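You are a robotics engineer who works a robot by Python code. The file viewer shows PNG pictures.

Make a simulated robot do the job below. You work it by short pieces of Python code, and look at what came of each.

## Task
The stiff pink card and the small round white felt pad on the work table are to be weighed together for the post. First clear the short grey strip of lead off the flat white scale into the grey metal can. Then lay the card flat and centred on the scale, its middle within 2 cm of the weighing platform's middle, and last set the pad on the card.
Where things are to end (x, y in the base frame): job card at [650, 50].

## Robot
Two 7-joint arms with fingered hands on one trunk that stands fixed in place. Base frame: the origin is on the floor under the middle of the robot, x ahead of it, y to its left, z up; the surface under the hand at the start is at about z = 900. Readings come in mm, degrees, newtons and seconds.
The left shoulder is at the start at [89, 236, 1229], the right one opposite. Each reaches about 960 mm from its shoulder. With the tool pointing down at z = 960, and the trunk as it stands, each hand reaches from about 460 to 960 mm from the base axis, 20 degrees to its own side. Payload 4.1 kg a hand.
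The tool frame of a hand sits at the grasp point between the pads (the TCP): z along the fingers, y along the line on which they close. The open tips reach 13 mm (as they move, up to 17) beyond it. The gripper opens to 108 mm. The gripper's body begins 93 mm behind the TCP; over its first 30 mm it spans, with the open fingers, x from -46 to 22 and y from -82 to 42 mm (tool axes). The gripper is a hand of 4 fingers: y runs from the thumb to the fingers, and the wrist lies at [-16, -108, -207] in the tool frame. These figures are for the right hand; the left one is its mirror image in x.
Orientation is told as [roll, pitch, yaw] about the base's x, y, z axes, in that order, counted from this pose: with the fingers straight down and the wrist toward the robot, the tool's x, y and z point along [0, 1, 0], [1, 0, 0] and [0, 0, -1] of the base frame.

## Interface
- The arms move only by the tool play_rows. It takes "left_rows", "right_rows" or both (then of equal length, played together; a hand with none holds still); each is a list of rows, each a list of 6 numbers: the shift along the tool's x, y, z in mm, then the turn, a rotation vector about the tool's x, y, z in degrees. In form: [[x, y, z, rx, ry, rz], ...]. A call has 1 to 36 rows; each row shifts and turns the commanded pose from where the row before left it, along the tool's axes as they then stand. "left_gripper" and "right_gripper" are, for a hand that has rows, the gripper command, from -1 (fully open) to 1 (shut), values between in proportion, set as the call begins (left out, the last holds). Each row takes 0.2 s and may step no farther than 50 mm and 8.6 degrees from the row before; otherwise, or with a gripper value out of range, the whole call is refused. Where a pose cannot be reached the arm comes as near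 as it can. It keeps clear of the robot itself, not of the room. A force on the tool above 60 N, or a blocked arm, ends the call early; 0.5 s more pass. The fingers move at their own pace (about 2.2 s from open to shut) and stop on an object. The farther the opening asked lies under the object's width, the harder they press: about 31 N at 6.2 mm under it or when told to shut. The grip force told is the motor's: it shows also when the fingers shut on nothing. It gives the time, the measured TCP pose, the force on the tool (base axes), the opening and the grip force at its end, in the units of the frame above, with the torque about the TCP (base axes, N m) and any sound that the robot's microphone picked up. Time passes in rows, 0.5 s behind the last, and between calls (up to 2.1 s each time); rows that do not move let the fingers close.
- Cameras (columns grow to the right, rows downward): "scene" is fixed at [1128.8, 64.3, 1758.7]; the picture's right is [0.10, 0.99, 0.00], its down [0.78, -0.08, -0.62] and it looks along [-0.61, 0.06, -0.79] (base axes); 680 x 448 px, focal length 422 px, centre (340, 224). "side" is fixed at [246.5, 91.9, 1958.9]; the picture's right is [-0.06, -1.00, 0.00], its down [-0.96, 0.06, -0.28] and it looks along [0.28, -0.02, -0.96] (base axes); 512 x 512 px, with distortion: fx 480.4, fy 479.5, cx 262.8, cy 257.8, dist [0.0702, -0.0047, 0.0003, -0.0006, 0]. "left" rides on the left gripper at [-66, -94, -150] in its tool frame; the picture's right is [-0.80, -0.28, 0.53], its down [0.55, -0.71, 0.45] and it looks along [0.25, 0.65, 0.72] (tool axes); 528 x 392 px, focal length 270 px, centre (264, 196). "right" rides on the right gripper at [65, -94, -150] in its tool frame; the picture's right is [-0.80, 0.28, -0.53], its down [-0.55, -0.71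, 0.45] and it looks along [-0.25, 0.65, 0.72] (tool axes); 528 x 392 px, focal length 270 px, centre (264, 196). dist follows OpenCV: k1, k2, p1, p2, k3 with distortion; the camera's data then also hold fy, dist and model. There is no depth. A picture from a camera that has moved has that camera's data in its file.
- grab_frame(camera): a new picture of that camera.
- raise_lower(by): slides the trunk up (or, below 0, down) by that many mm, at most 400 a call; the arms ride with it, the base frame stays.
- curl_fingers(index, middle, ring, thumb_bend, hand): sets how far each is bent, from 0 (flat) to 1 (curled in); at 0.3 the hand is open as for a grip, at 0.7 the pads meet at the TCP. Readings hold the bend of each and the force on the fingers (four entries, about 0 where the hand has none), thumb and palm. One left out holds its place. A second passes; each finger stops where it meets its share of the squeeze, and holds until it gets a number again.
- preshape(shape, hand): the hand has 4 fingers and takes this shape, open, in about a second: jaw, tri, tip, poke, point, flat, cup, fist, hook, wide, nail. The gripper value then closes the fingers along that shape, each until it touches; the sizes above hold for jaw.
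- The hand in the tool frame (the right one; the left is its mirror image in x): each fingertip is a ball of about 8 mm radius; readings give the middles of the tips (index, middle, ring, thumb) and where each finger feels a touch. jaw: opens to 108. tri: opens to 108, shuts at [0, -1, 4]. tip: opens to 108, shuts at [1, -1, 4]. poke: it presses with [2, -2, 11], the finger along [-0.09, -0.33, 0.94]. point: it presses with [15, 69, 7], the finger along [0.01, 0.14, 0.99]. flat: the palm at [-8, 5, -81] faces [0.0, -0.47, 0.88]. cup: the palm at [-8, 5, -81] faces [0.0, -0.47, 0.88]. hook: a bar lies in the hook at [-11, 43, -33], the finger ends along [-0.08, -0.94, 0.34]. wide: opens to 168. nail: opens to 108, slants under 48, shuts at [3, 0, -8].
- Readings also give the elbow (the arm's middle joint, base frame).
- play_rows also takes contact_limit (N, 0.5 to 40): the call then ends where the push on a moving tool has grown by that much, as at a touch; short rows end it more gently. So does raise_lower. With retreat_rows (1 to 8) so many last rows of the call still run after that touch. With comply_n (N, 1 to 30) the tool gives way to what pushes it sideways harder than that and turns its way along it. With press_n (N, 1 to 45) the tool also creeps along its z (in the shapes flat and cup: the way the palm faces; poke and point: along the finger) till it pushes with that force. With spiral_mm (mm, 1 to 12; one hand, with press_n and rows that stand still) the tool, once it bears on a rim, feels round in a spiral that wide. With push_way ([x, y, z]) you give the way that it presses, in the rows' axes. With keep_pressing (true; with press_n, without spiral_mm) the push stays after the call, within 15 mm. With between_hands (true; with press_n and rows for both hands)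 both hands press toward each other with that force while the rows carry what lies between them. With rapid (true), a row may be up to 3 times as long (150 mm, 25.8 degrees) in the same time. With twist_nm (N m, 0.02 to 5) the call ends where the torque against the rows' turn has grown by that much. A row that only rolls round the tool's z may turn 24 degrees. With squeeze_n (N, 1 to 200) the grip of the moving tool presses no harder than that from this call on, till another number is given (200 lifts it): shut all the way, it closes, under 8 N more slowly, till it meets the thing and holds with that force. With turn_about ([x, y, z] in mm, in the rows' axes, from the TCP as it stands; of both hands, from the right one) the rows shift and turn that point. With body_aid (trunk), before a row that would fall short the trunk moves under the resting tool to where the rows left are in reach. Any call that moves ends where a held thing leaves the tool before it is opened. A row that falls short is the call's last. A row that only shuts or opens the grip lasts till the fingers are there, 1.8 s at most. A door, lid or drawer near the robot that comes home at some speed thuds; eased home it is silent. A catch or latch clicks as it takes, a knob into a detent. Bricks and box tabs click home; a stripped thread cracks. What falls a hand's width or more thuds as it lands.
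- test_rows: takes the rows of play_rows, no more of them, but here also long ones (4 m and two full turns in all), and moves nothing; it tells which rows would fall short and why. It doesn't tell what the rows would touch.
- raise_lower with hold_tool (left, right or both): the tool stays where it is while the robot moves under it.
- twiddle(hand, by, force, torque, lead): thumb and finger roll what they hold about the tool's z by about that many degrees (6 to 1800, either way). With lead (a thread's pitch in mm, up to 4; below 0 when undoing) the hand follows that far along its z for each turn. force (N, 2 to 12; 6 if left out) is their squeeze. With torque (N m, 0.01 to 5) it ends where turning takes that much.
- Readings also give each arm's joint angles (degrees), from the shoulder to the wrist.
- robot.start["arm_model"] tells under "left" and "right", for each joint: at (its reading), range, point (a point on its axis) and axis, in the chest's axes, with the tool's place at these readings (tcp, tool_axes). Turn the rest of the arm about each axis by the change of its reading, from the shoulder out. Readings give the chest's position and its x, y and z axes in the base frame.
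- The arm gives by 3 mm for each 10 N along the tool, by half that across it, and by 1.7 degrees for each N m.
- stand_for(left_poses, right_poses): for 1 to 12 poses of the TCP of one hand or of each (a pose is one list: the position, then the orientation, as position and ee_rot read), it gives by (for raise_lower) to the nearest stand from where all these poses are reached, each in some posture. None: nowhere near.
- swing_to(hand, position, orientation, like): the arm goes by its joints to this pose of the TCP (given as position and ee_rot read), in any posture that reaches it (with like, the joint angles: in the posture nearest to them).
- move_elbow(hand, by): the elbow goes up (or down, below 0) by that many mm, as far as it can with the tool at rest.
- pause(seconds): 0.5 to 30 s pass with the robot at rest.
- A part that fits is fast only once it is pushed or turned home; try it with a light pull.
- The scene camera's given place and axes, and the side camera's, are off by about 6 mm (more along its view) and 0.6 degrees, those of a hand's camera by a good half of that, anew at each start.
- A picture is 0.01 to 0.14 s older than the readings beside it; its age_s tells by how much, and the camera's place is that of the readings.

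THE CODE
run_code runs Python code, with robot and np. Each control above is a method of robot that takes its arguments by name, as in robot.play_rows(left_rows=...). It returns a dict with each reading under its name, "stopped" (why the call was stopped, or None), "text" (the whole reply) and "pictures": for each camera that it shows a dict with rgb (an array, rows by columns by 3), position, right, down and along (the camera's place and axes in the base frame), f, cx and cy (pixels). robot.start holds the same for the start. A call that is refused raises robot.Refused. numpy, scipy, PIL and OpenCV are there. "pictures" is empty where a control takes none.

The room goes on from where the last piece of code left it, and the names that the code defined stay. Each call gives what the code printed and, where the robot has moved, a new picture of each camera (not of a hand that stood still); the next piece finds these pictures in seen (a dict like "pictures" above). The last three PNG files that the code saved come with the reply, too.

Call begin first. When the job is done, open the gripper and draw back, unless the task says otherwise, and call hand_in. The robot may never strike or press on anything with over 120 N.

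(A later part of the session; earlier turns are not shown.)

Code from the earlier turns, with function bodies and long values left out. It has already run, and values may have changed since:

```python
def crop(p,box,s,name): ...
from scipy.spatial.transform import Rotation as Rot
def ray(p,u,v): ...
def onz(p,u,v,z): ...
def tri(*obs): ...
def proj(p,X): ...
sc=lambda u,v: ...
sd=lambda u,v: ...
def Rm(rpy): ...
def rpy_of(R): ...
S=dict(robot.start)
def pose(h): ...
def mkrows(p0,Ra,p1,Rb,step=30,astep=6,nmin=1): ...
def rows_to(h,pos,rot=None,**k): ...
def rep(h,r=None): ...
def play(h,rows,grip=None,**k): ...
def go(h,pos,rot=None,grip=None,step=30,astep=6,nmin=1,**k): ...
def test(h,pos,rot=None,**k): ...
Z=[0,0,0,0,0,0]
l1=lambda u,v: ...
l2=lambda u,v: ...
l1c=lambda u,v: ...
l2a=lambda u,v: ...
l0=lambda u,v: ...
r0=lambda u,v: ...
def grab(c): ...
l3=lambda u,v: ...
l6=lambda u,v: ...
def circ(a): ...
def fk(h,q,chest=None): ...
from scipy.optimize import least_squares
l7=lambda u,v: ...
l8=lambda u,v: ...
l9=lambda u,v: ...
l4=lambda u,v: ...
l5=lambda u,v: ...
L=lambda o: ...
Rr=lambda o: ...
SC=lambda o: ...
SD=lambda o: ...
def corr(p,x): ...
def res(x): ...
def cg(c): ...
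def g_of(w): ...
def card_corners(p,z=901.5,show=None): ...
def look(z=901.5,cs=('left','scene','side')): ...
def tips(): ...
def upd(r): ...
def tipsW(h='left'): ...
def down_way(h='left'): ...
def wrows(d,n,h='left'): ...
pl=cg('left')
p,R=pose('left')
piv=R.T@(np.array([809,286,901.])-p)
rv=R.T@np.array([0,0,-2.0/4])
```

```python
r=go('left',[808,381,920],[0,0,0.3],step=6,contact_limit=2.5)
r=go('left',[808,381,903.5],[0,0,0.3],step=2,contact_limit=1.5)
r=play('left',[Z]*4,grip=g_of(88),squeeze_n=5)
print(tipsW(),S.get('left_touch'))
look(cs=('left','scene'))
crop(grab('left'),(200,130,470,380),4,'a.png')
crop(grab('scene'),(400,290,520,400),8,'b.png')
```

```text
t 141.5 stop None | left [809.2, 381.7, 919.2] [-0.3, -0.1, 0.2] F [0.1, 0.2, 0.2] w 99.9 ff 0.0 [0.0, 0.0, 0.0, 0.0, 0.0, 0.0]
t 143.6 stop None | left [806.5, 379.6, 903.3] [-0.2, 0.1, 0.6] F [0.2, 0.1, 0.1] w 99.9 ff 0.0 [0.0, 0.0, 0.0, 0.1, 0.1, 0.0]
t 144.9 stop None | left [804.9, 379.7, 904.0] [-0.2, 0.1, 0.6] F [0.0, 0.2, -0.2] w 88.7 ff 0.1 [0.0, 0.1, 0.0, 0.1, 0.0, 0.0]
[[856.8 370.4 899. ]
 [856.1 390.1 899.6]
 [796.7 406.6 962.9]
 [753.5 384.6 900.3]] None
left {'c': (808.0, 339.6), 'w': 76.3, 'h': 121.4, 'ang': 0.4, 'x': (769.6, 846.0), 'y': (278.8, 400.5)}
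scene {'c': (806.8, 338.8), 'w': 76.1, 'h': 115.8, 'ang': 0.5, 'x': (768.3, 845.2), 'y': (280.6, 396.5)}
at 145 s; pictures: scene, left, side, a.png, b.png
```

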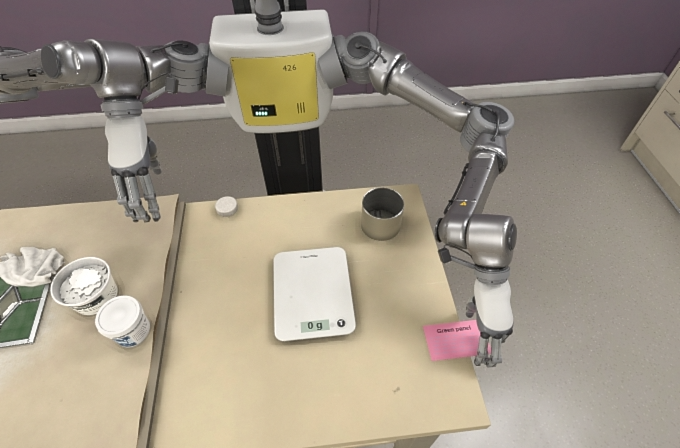

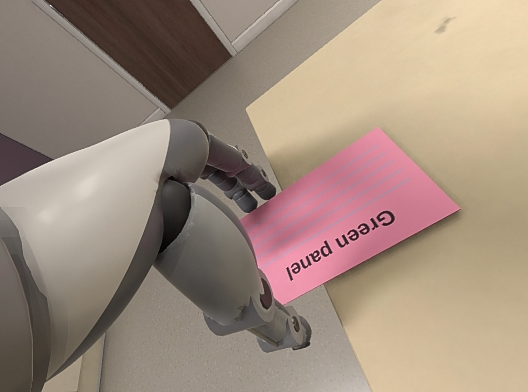

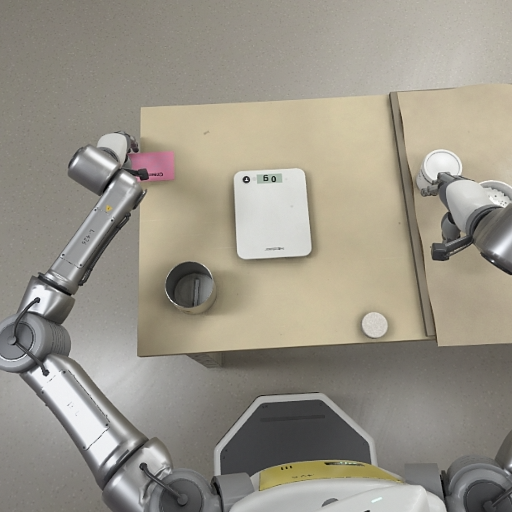

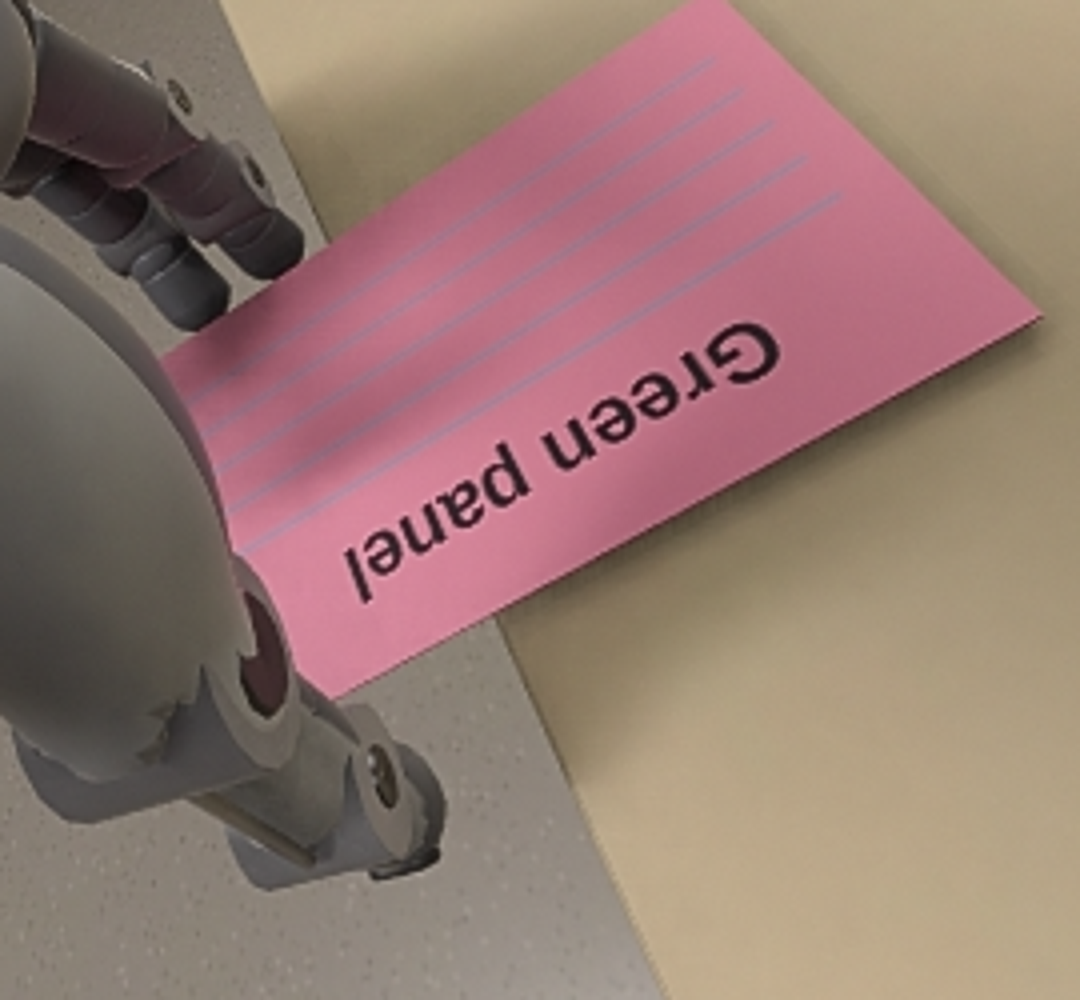

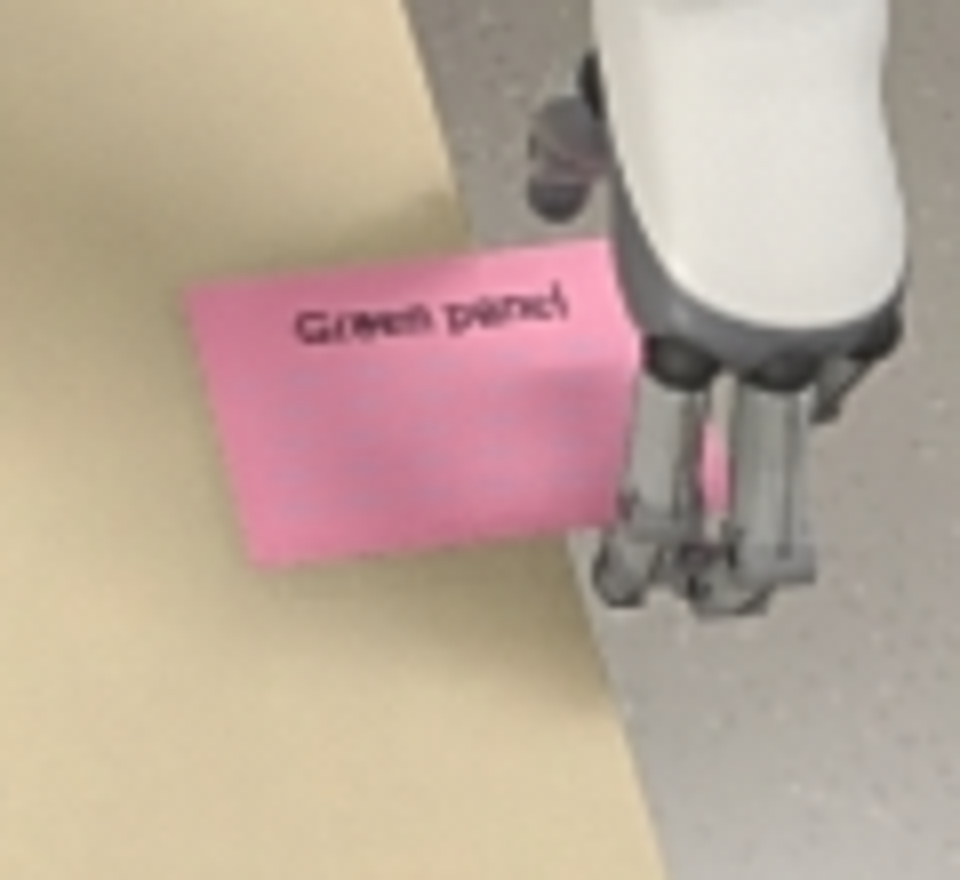

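```python
r=play('left',wrows([2.3,0,0],2))
r=play('left',[Z]*4,grip=g_of(80),squeeze_n=6)
r=play('left',[Z]*8,grip=g_of(62),squeeze_n=6)
print(S['left_fingertips'],S.get('left_touch'))
look(cs=('left','scene'))
crop(grab('left'),(200,110,470,380),4,'a.png')
crop(grab('scene'),(400,290,520,400),8,'b.png')
```

```text
t 145.6 stop None | left [808.4, 380.7, 902.8] [-0.2, 0.1, 0.6] F [-0.2, -0.1, -0.2] w 88.7 ff 0.0 [0.0, 0.1, 0.1, 0.0, 0.1, 0.0]
t 147.2 stop None | left [808.4, 380.9, 902.9] [-0.2, 0.1, 0.6] F [-0.3, -0.2, 0.7] w 81.7 ff 0.0 [0.1, 0.1, 0.0, 0.1, 0.1, 0.0]
t 149.5 stop None | left [808.4, 380.9, 902.9] [-0.2, 0.1, 0.6] F [-0.3, -0.3, 0.4] w 62.3 ff 3.2 [2.8, 0.0, 0.1, 0.1, 2.7, 0.1]
[[-9.4, 41.0, 4.5], [9.8, 36.3, 3.6], [27.4, -6.7, -64.4], [3.7, -40.1, 2.9]] [[-10.1, 38.8, -12.3], None, None, [3.0, -34.2, 0.2]]
left {'c': (815.4, 341.0), 'w': 86.0, 'h': 134.4, 'ang': -4.8, 'x': (768.5, 863.6), 'y': (270.6, 404.5)}
scene {'c': (806.3, 337.9), 'w': 71.6, 'h': 117.2, 'ang': -1.0, 'x': (769.7, 842.3), 'y': (278.9, 396.6)}
at 150 s; pictures: scene, left, side, a.png, b.png
```

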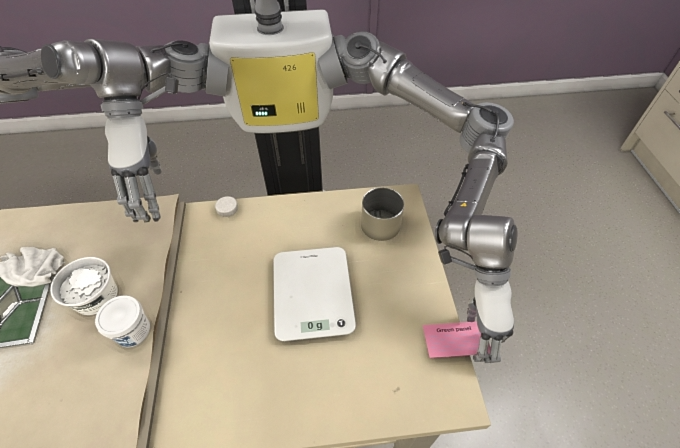

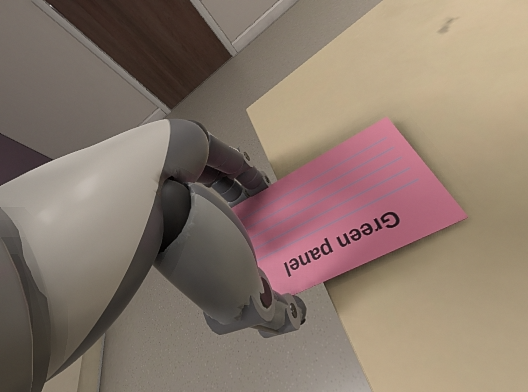

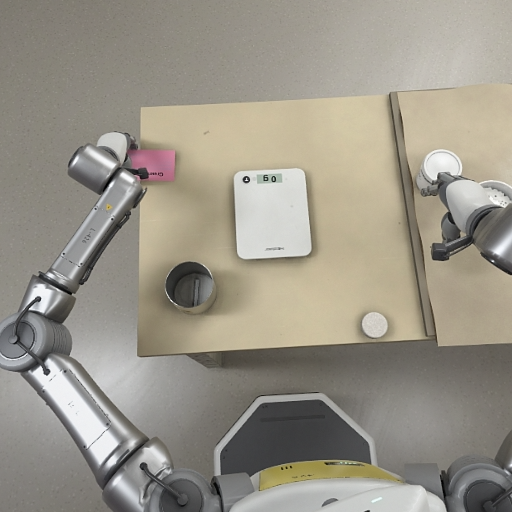

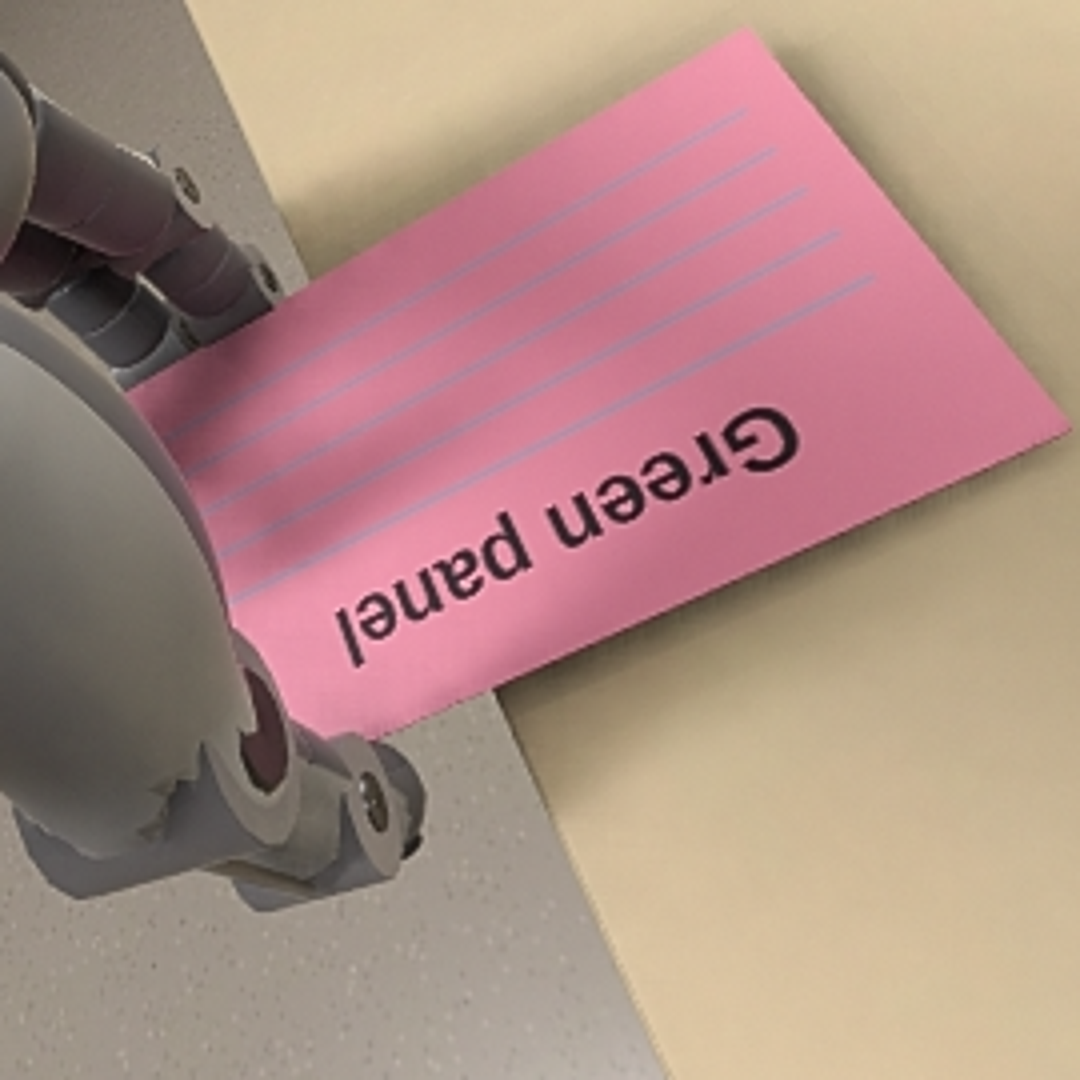

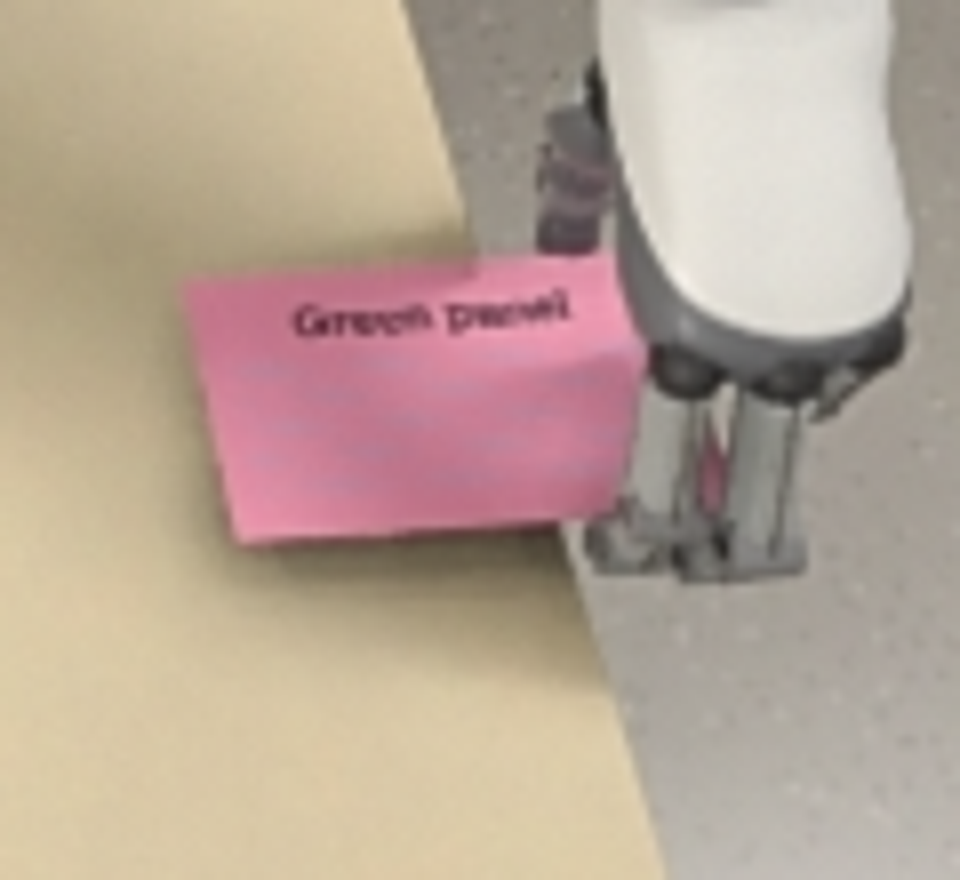

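```python
for i in range(2):
    r=upd(robot.pause(seconds=1.5)); rep('left'); print(S['left_fingertips'],S.get('left_touch'))
pl,pc,ps=cg('left'),cg('scene'),cg('side')
crop(pl,(200,100,480,380),4,'a.png')
crop(pc,(400,290,520,400),8,'b.png')
crop(ps,(110,130,190,200),12,'c.png')
```

```text
t 151.0 stop None | left [808.4, 380.9, 902.9] [-0.2, 0.1, 0.6] F [-0.3, -1.0, 0.1] w 61.6 ff 2.1 [3.3, 0.4, 0.0, 0.0, 3.7, 0.0]
[[-10.2, 40.1, 4.1], [10.7, 35.4, 4.1], [26.8, -5.4, -68.0], [3.7, -40.1, 2.9]] [[-10.1, 39.9, -12.6], [10.1, 41.8, -12.9], None, [3.9, -34.5, -0.5]]
t 152.5 stop None | left [808.4, 380.9, 902.9] [-0.2, 0.1, 0.6] F [0.1, -0.1, 0.3] w 62.2 ff 1.3 [2.2, 0.0, 0.0, 0.1, 2.1, 0.0]
[[-9.0, 41.6, 3.9], [9.3, 35.7, 3.6], [26.6, -6.6, -64.2], [3.7, -40.1, 2.9]] [[-9.5, 40.2, -11.7], None, None, [3.8, -34.0, -0.9]]
at 153 s; pictures: scene, side, a.png, b.png, c.png
```

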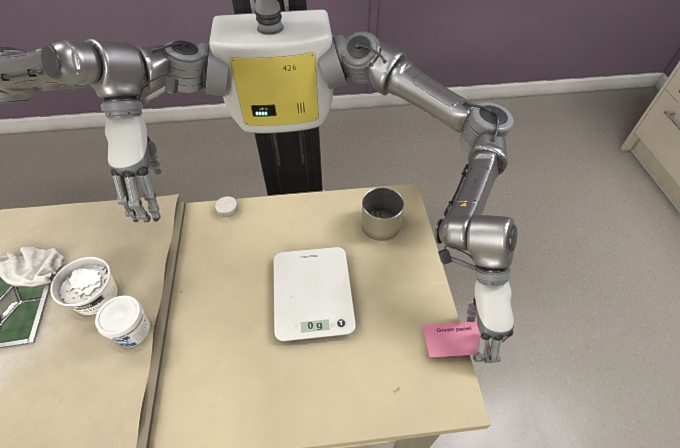

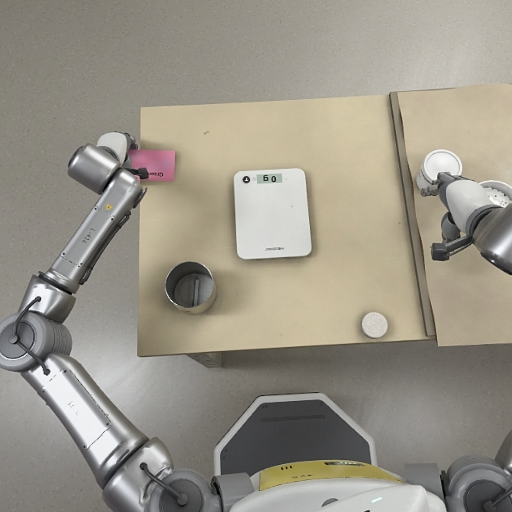

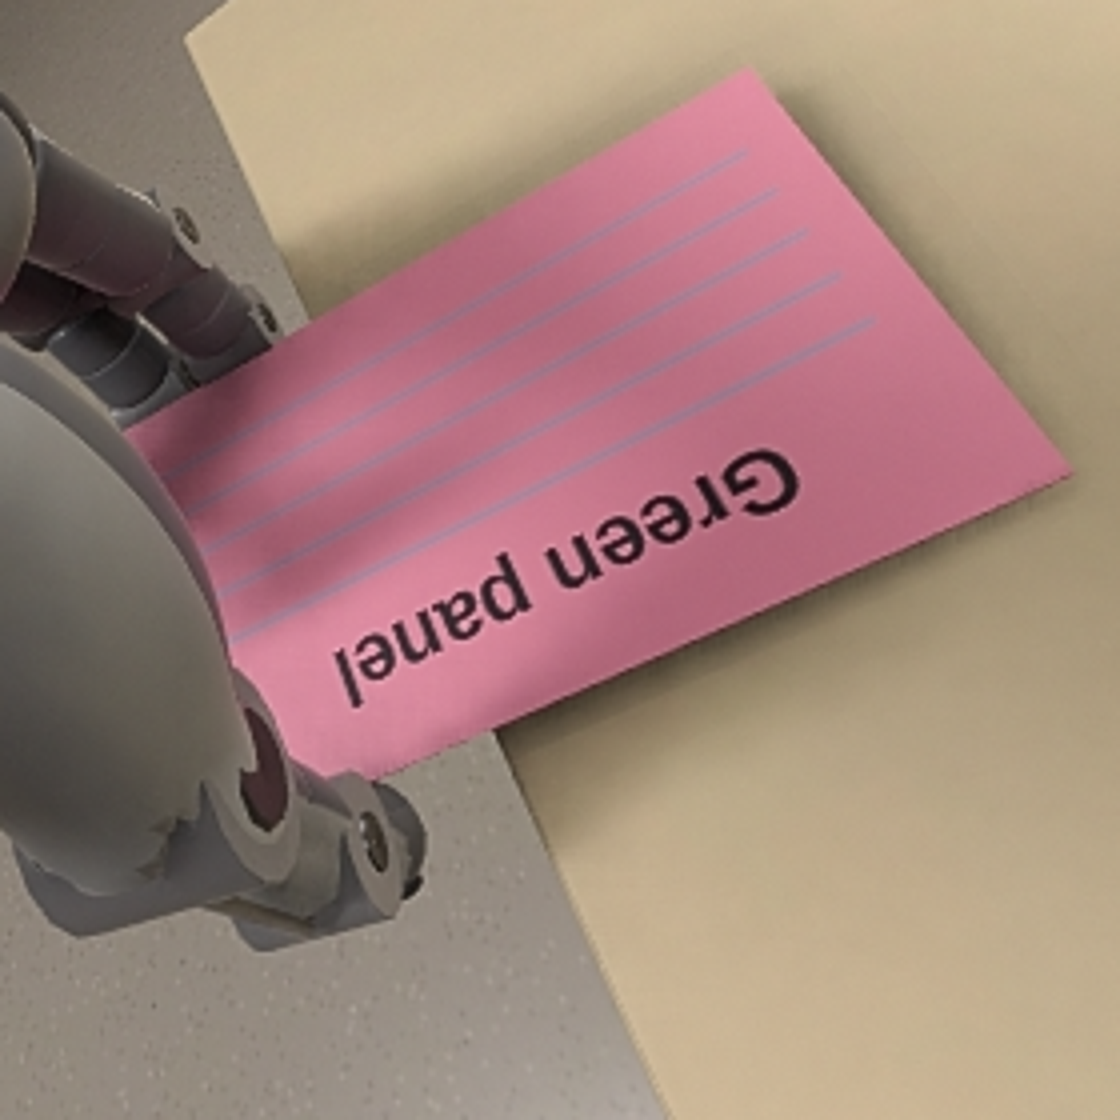

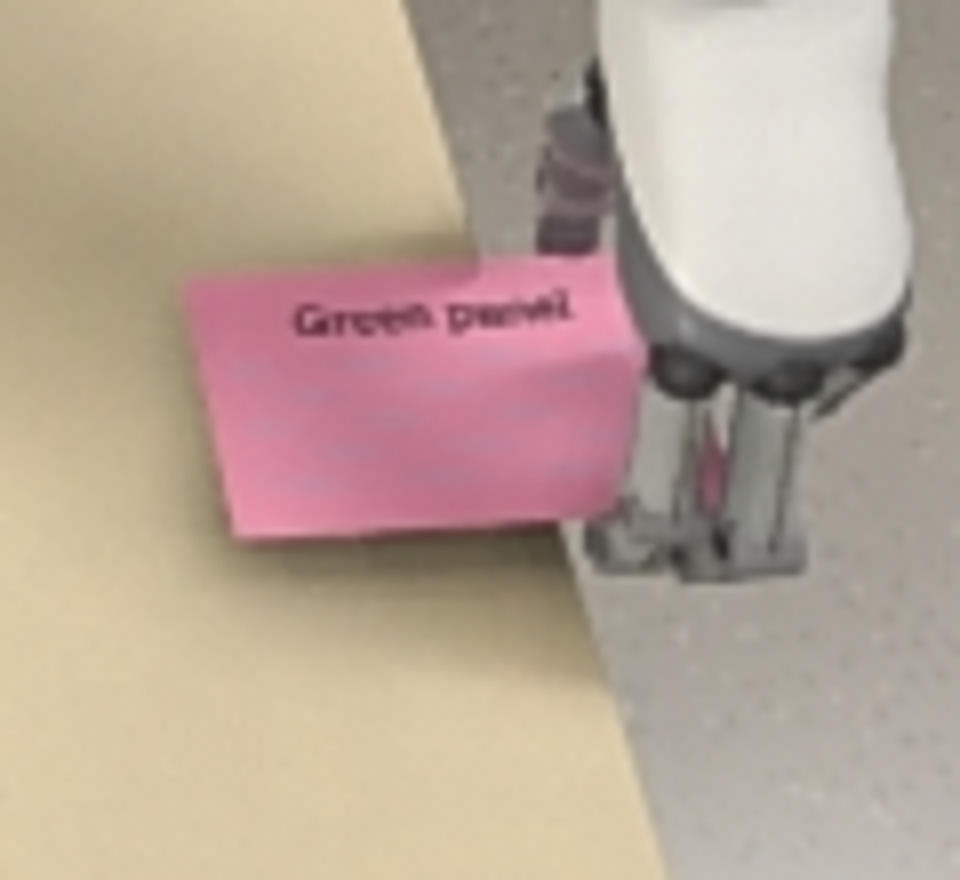

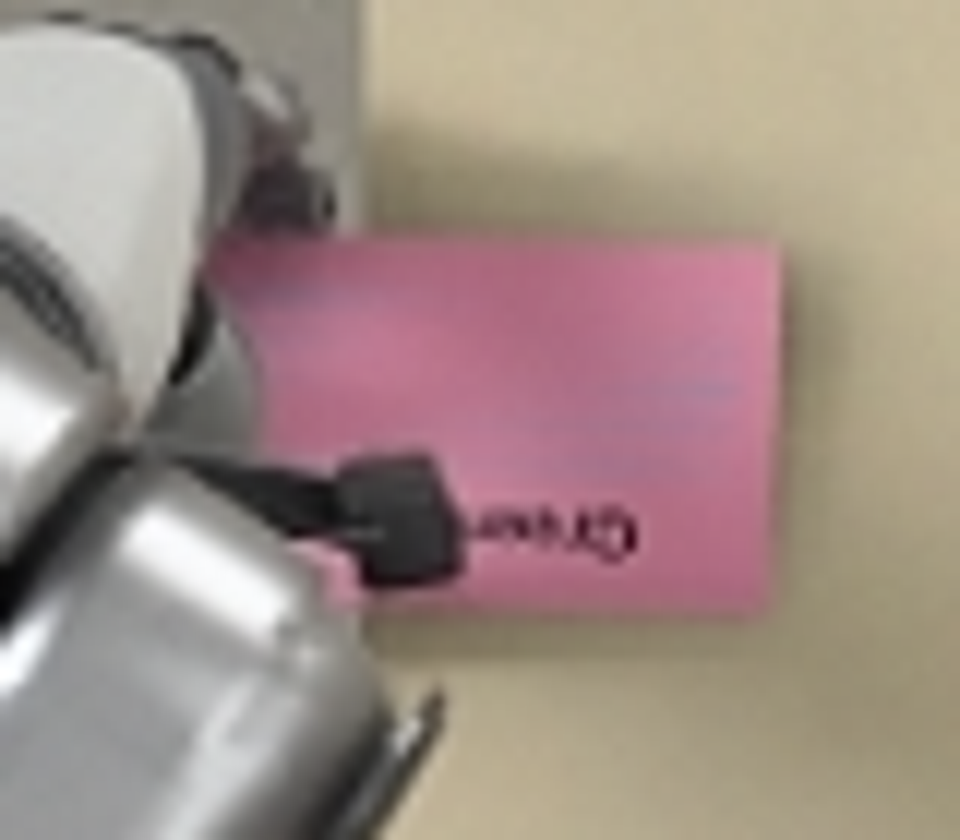

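```python
r=play('left',[Z]*6,grip=g_of(55),squeeze_n=6)
print(S['left_fingertips'],S.get('left_touch'))
for i in range(2):
    r=upd(robot.pause(seconds=1.0)); rep('left'); print(S['left_fingertips'],S.get('left_touch'))
pl,pc,ps=cg('left'),cg('scene'),cg('side')
crop(pl,(200,100,480,380),4,'a.png')
crop(pc,(400,290,520,400),8,'b.png')
```

```text
t 154.2 stop None | left [808.4, 380.9, 902.9] [-0.2, 0.1, 0.6] F [0.3, 0.4, -0.1] w 60.4 ff 5.4 [4.9, 0.6, 0.1, 0.1, 5.6, 0.0]
[[-9.9, 40.1, 3.6], [9.8, 34.2, 3.2], [27.4, -5.2, -71.2], [3.8, -38.6, 3.1]] [[-10.5, 40.7, -13.4], [9.8, 41.7, -15.1], None, [3.0, -34.2, -1.0]]
t 155.2 stop None | left [808.4, 380.9, 902.9] [-0.2, 0.1, 0.6] F [-0.3, -0.3, -0.2] w 59.3 ff 6.3 [4.7, 0.9, 0.0, 0.0, 5.7, 0.0]
[[-9.9, 40.1, 3.6], [9.8, 35.5, 3.8], [27.4, -5.2, -71.2], [3.8, -38.6, 3.1]] [[-11.2, 41.3, -13.3], [10.3, 42.4, -14.5], None, [2.7, -33.7, -2.5]]
t 156.2 stop None | left [808.4, 380.9, 902.9] [-0.2, 0.1, 0.6] F [0.1, 0.6, -0.3] w 59.7 ff 5.9 [4.4, 1.1, 0.1, 0.0, 5.6, 0.0]
[[-9.9, 40.1, 3.6], [9.0, 33.9, 2.8], [27.4, -5.2, -71.2], [3.8, -38.6, 3.1]] [[-10.5, 39.9, -12.4], [9.7, 41.7, -13.7], None, [3.3, -33.9, -1.8]]
at 156 s; pictures: scene, side, a.png, b.png
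```

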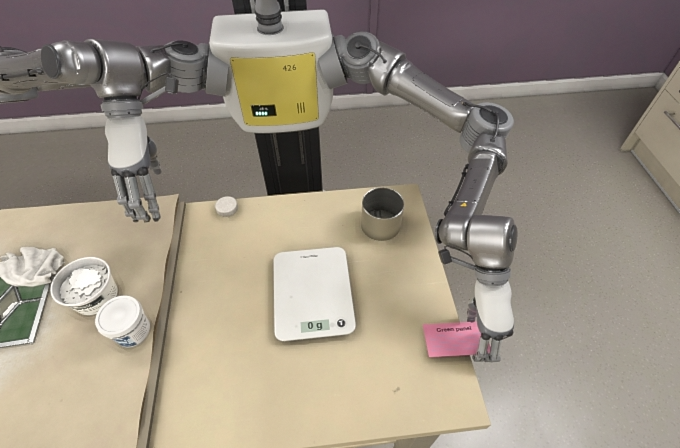

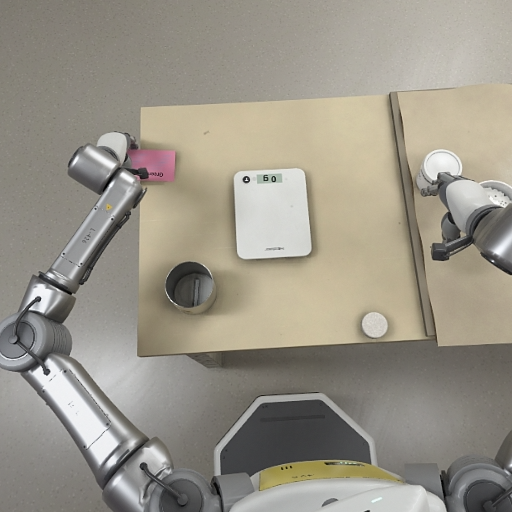

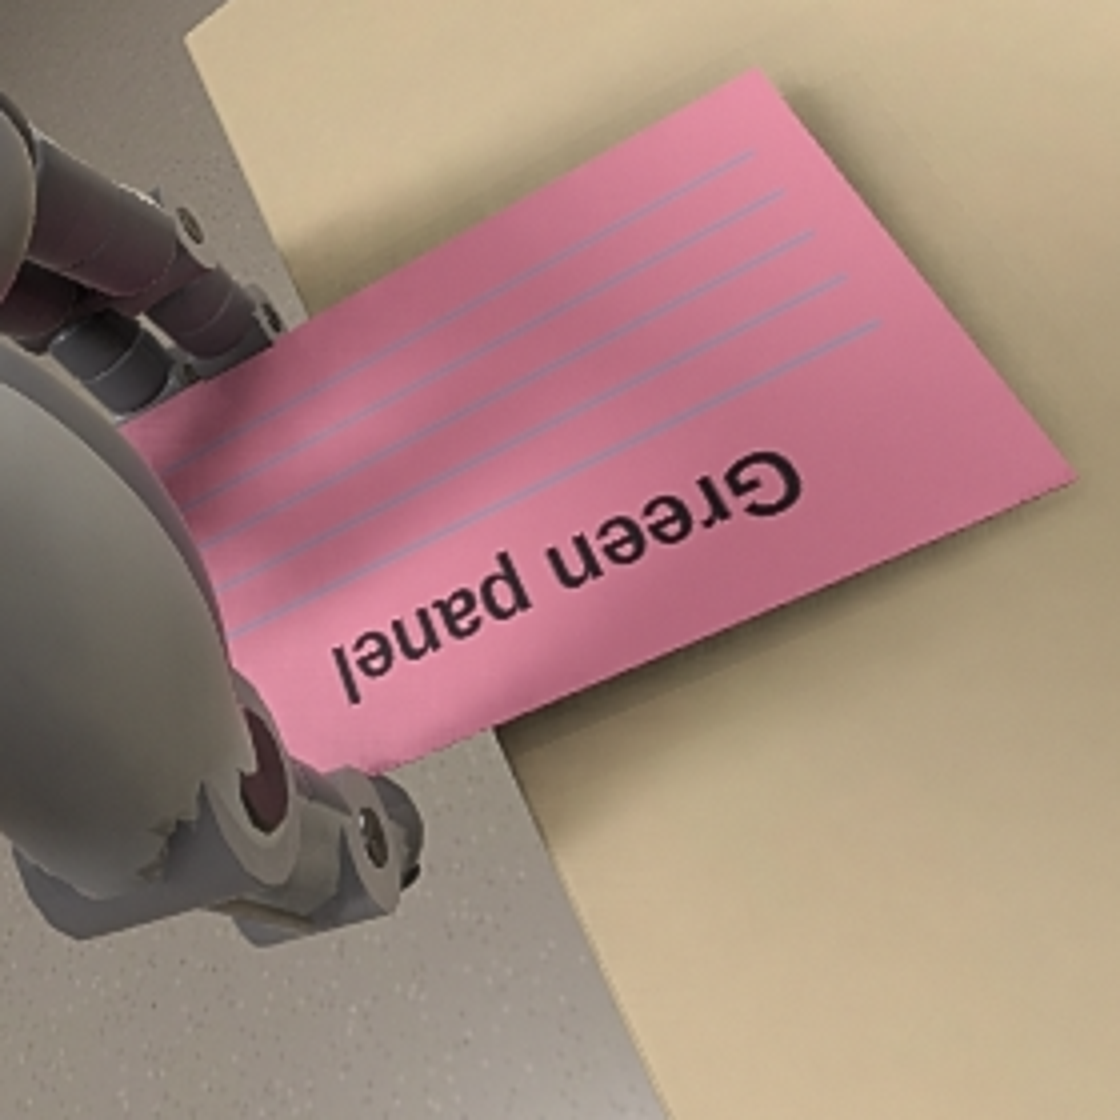

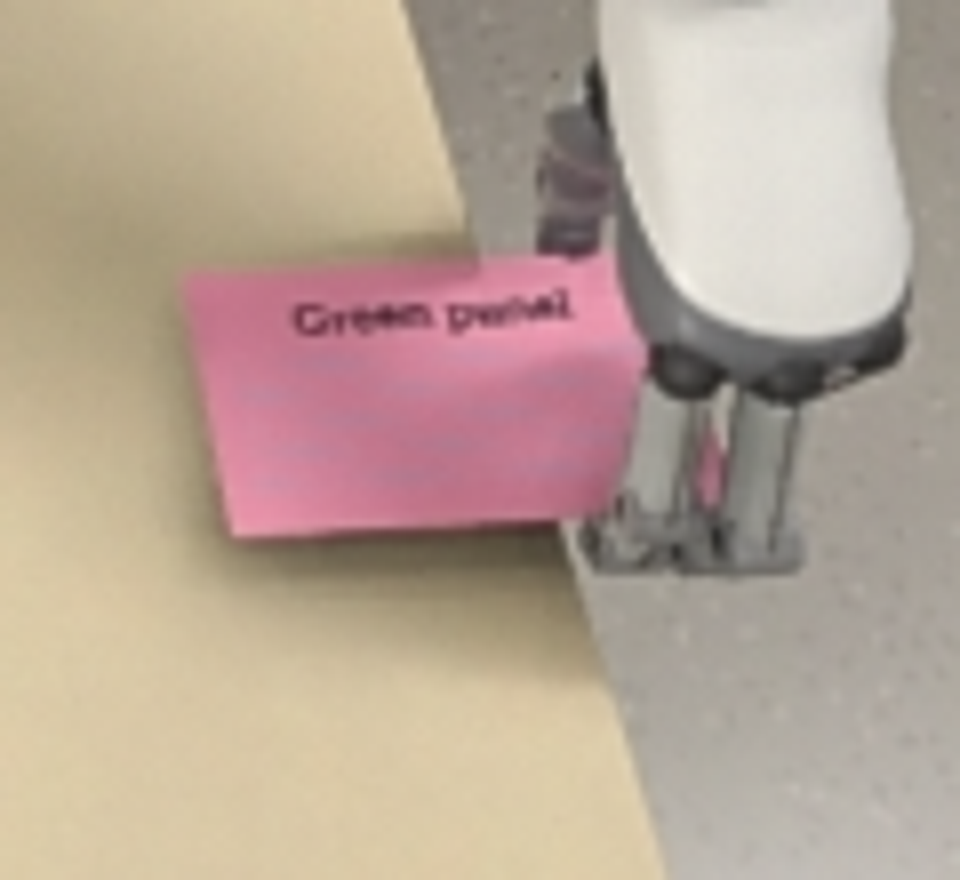

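```python
r=play('left',wrows([0,0,19],8)); print(S['left_fingertips'],S.get('left_touch'),tipsW())
a=cg('left'); crop(a,(200,100,480,380),4,'a.png')
if not r['stopped'] and S['left_finger forces'][4]>2 and tipsW()[:,2].min()>914:
    r=play('left',wrows([0,-60,2],10),contact_limit=3); print(S['left_fingertips'],S.get('left_touch'))
pl,pc,ps,pr=cg('left'),cg('scene'),cg('side'),cg('right')
crop(pl,(200,100,480,380),4,'b.png')
crop(pc,(380,290,500,400),8,'c.png')
```

```text
t 158.3 stop None | left [807.7, 380.8, 922.4] [-0.2, 0.1, 0.6] F [0.1, -0.3, 0.7] w 59.9 ff 5.5 [5.0, 0.5, 0.0, 0.0, 5.7, 0.0]
[[-9.9, 40.1, 3.6], [9.0, 33.9, 2.8], [27.4, -5.2, -71.2], [3.8, -38.6, 3.1]] [[-11.1, 40.7, -13.3], [9.0, 41.5, -15.2], None, [3.1, -34.5, -1.6]] [[847.9 371.3 918.8]
 [841.5 390.1 919.5]
 [802.3 408.4 993.5]
 [769.1 384.2 919.4]]
t 161.2 stop None | left [809.2, 319.8, 924.9] [-0.2, 0.1, 0.6] F [-0.3, -0.7, -0.6] w 59.6 ff 6.1 [4.9, 0.5, 0.0, 0.0, 5.6, 0.0]
[[-9.9, 40.1, 3.6], [10.1, 34.5, 2.8], [27.4, -5.2, -71.2], [3.8, -38.6, 3.1]] [[-11.1, 40.7, -13.2], [9.7, 41.4, -16.3], None, [3.2, -34.1, -1.9]]
at 161 s; pictures: scene, left, side, a.png, b.png, c.png
```

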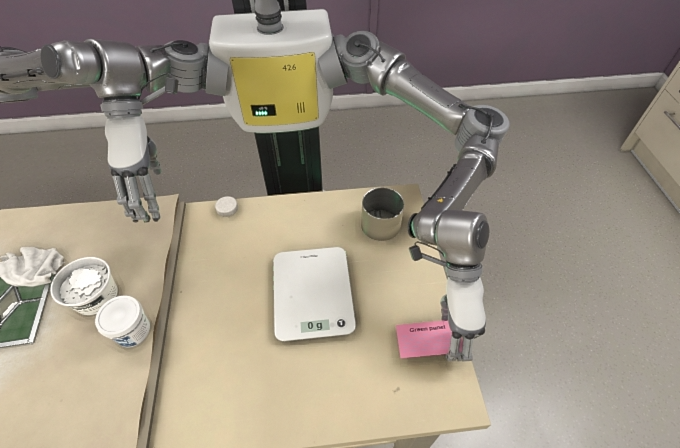

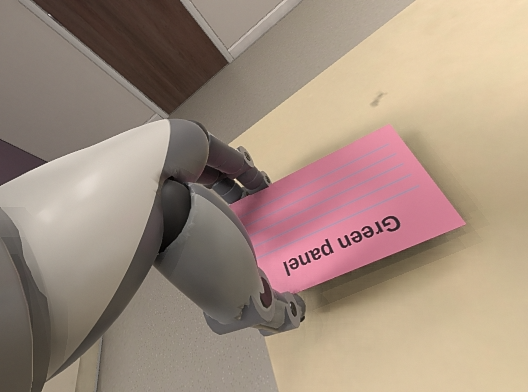

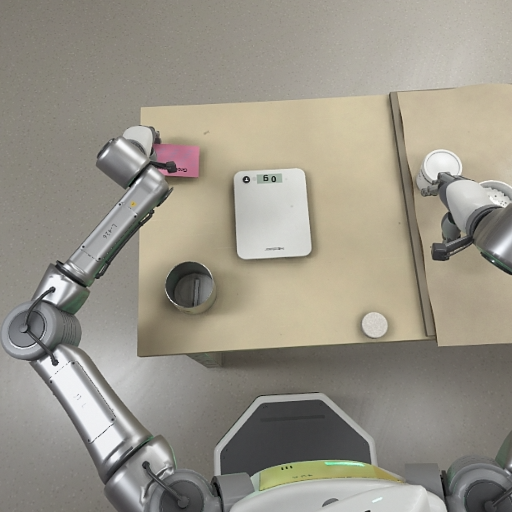

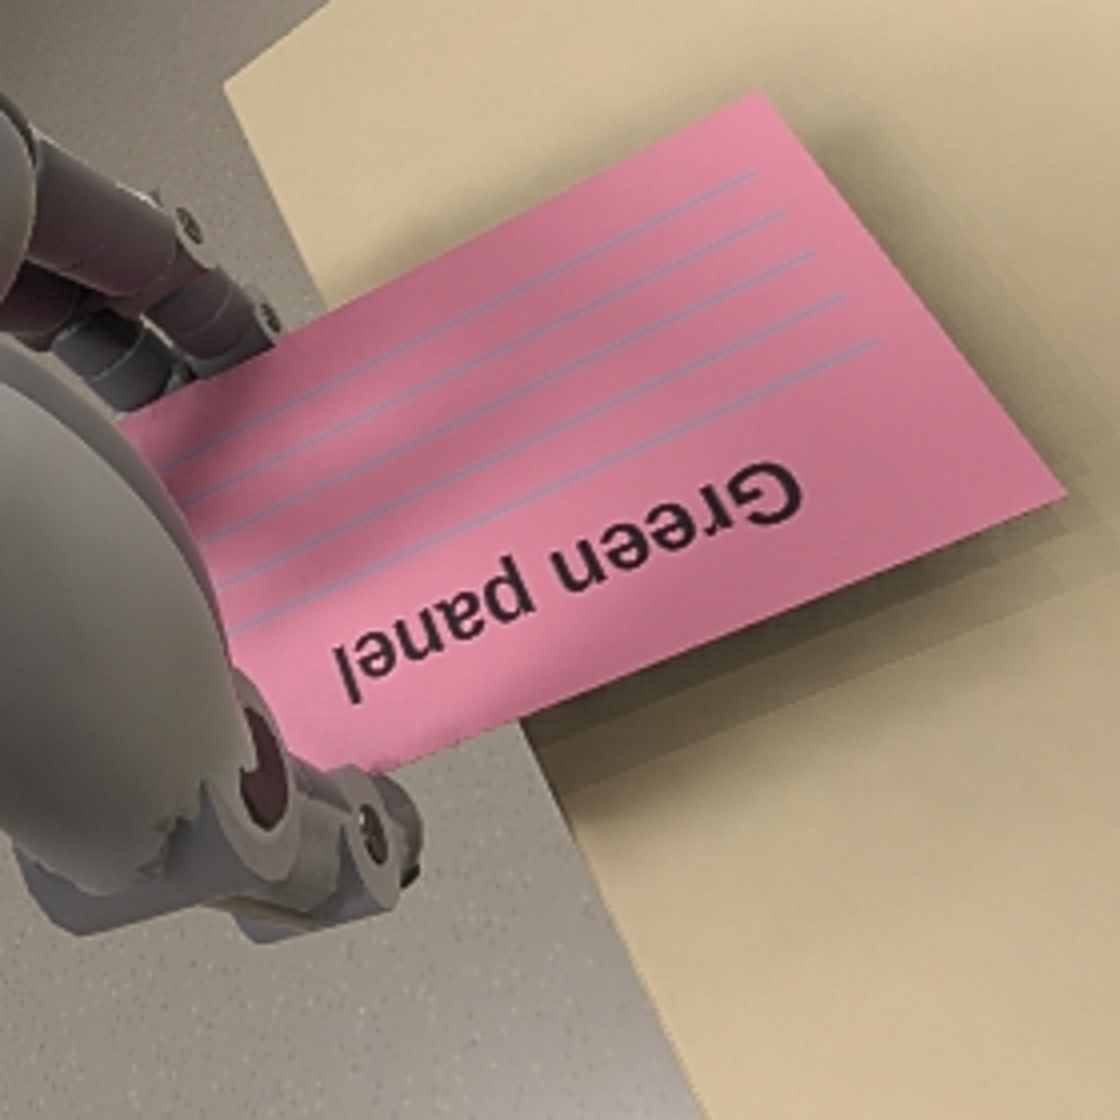

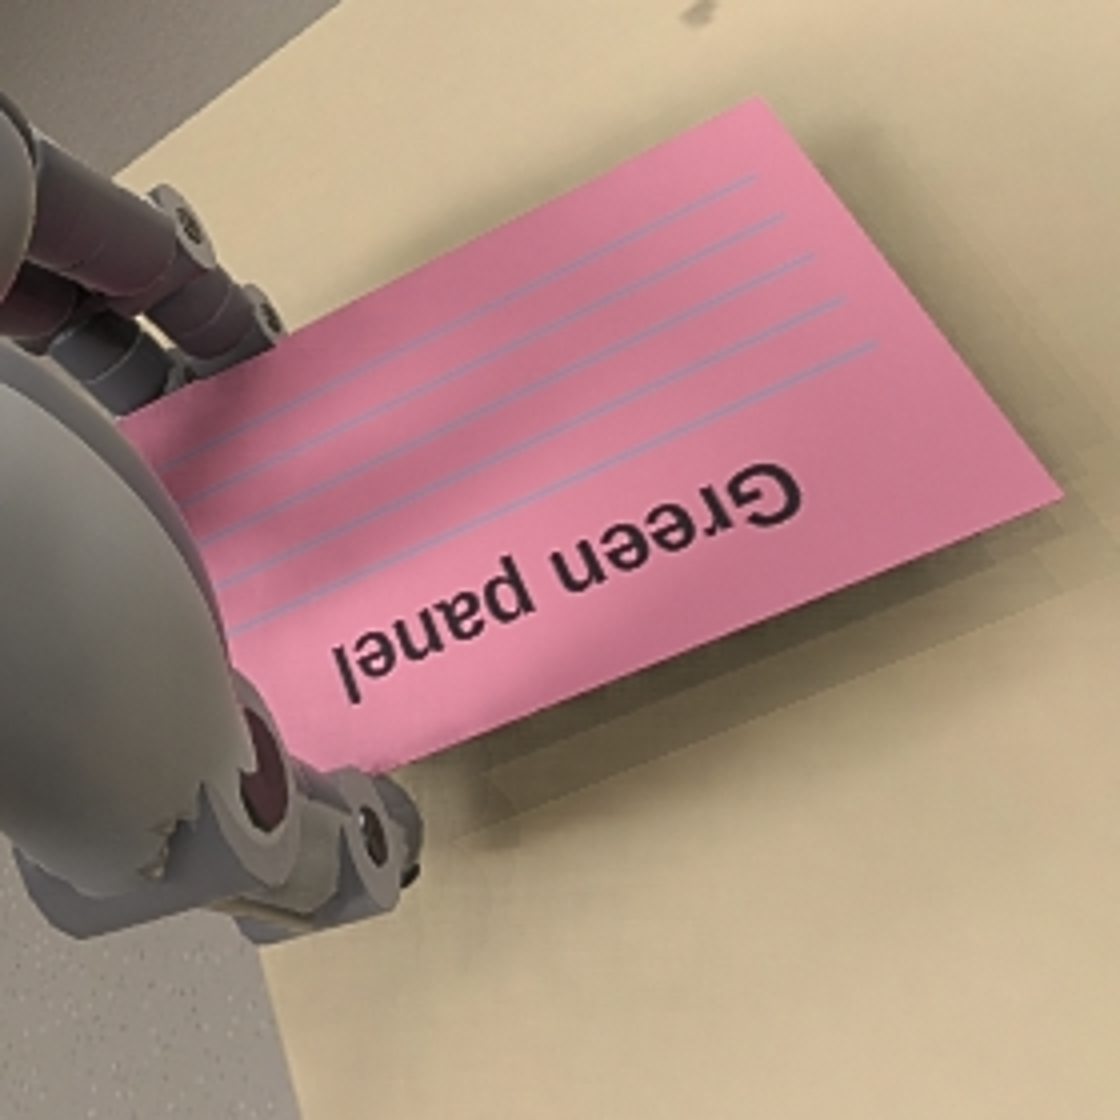

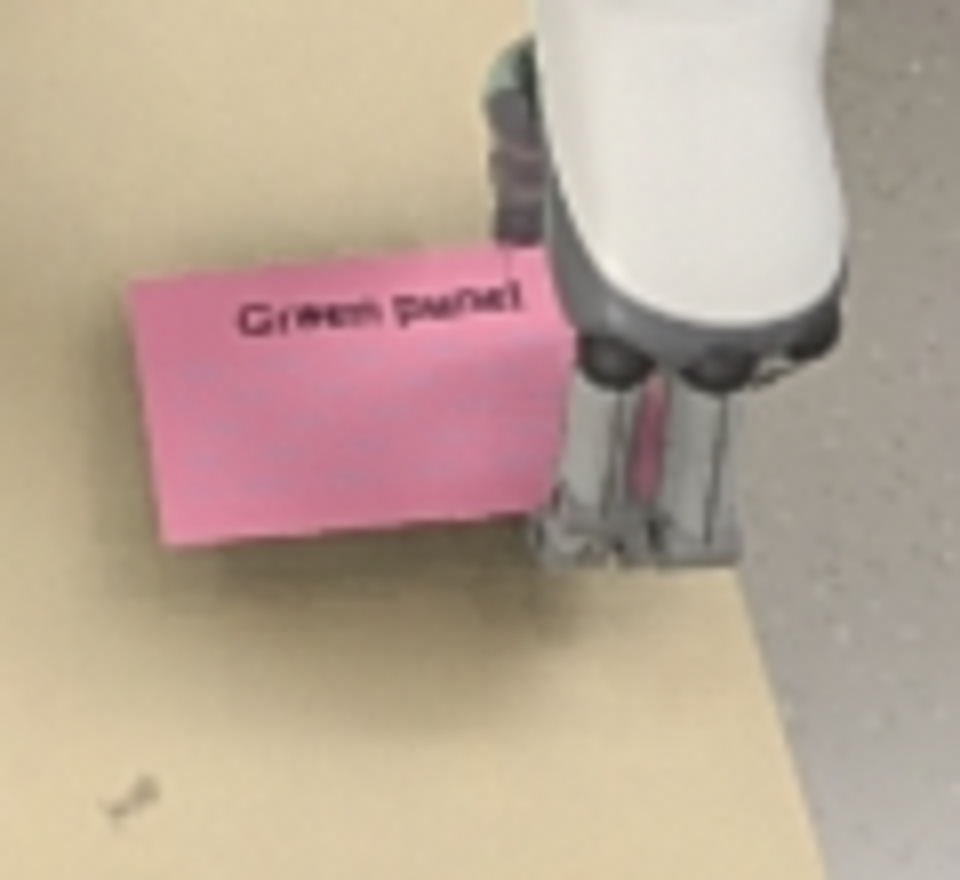

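```python
def fit_card(obs,contacts,x0):
    p,R=pose('left')
    def model(x):
        Rc=Rot.from_euler('xyz',x[3:],degrees=True).as_matrix()
        C={k:x[:3]+Rc@np.array(v) for k,v in dict(nr=(-38,-63.5,0),fr=(38,-63.5,0),nl=(-38,63.5,0),fl=(38,63.5,0)).items()}
        return Rc,C
    def f(x):
        Rc,C=model(x);o=[]
        for k,pic,u,v,s in obs: o+=list((proj(pic,C[k])-[u,v])/s)
        for t,side in contacts:
            q=Rc.T@(p+R@np.array(t)-x[:3]); o+=[(q[0]-38*side)/1.5,(q[2]+.6)/1.5]
        return o
    s=least_squares(f,x0); Rc,C=model(s.x); print(s.x,C,np.round(s.fun,1))
    return R.T@(s.x[:3]-p),R.T@Rc
T=S['left_touch']
cT,RT=fit_card([('fr',pl,200+760/4,100+93/4,1),('nr',pl,200+1063/4,100+494/4,1),('nr',pc,380+126/8,290+281/8,.7),('fr',pc,380+164/8,290+548/8,.7)],[(T[0],1),(T[1],1),(T[3],-1)],[810,282,930,0,0,0])
print(cT)
```

```text
[809.9 279.2 929.    6.8  -9.   -4.9] {'nr': array([768.3, 219.5, 915.6]), 'fr': array([843.1, 213.1, 927.4]), 'nl': array([776.7, 345.3, 930.5]), 'fl': array([851.5, 338.9, 942.4])} [-0.3 -0.1  0.2  0.2  0.1  0.3 -0.2 -0.1  0.3 -0.2 -0.3  0.3 -0.2 -0.2]
[-40.6   0.3  -3.9]
at 161 s; pictures: none, as the robot has not moved
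```

```python
def cardW(p=None,R=None):
    if p is None: p,R=pose('left')
    c=p+R@cT;Rc=R@RT
    return c,Rot.from_matrix(Rc).as_euler('xyz',degrees=True),np.array([c+Rc@np.array(v) for v in ((-38,-63.5,0),(38,-63.5,0),(-38,63.5,0),(38,63.5,0))])
rot=[-4.5,1,5]
pp=np.array([652,158,918.]);print(cardW(pp,Rm(rot)),np.array([pp+Rm(rot)@np.array(t) for t in S['left_fingertips']]))
test('left',[652,158,945],rot,step=10)
r=go('left',[805,310,945],rot,step=5,astep=1.5); print(S.get('left_touch'))
if not r['stopped']:
    r=go('left',[652,158,945],rot,step=10); print(S.get('left_touch'),S['left_elbow'],S['left_joint angles'])
print(cardW(),tipsW())
pl,pc,ps,pr=cg('left'),cg('scene'),cg('side'),cg('right')
crop(pl,(200,100,480,380),4,'b.png')
crop(pc,(260,230,420,360),6,'c.png')
```

```text
(array([655.9, 118. , 925.1]), array([ 2.4, -8.5,  0.2]), array([[619. ,  54.4, 916.8],
       [694.1,  54.7, 928. ],
       [617.7, 181.3, 922.1],
       [692.8, 181.6, 933.3]])) [[692.8 151.4 914.5]
 [685.4 170.8 913.8]
 [645.1 190.4 986.9]
 [613.2 158.2 915.3]]
every row is in reach
left fingertips at the last pose, as now bent (base frame): [[692.0, 152.0, 940.0], [684.0, 171.0, 939.0], [644.0, 190.0, 1012.0], [612.0, 159.0, 941.0]]
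t 162.7 stop None | left [804.3, 310.8, 944.4] [-4.4, 1.0, 5.1] F [-0.6, 0.6, -0.9] w 59.6 ff 6.0 [4.8, 0.4, 0.1, 0.0, 5.5, 0.1]
[[-10.5, 40.1, -12.5], [10.8, 42.4, -15.8], None, [2.8, -34.3, -0.7]]
t 167.6 stop None | left [652.6, 156.6, 943.4] [-4.3, 0.9, 5.1] F [1.0, -0.1, 0.5] w 59.6 ff 5.6 [5.0, 0.4, 0.0, 0.0, 5.6, 0.0]
[[-11.0, 41.3, -13.1], [9.0, 42.8, -17.1], None, [3.0, -33.9, -2.3]] [386.5, 475.5, 1083.4] [66.2, 56.0, -58.6, 121.7, 50.6, -86.9, 82.8]
(array([656.6, 116.6, 950.3]), array([ 2.6, -8.5,  0.3]), array([[619.7,  53. , 941.8],
       [694.9,  53.4, 953.1],
       [618.2, 179.8, 947.6],
       [693.4, 180.2, 958.9]])) [[ 693.4  150.1  939.9]
 [ 684.1  169.   939.4]
 [ 645.6  188.8 1012.4]
 [ 613.6  156.1  942.5]]
at 168 s; pictures: scene, left, side, b.png, c.png
```

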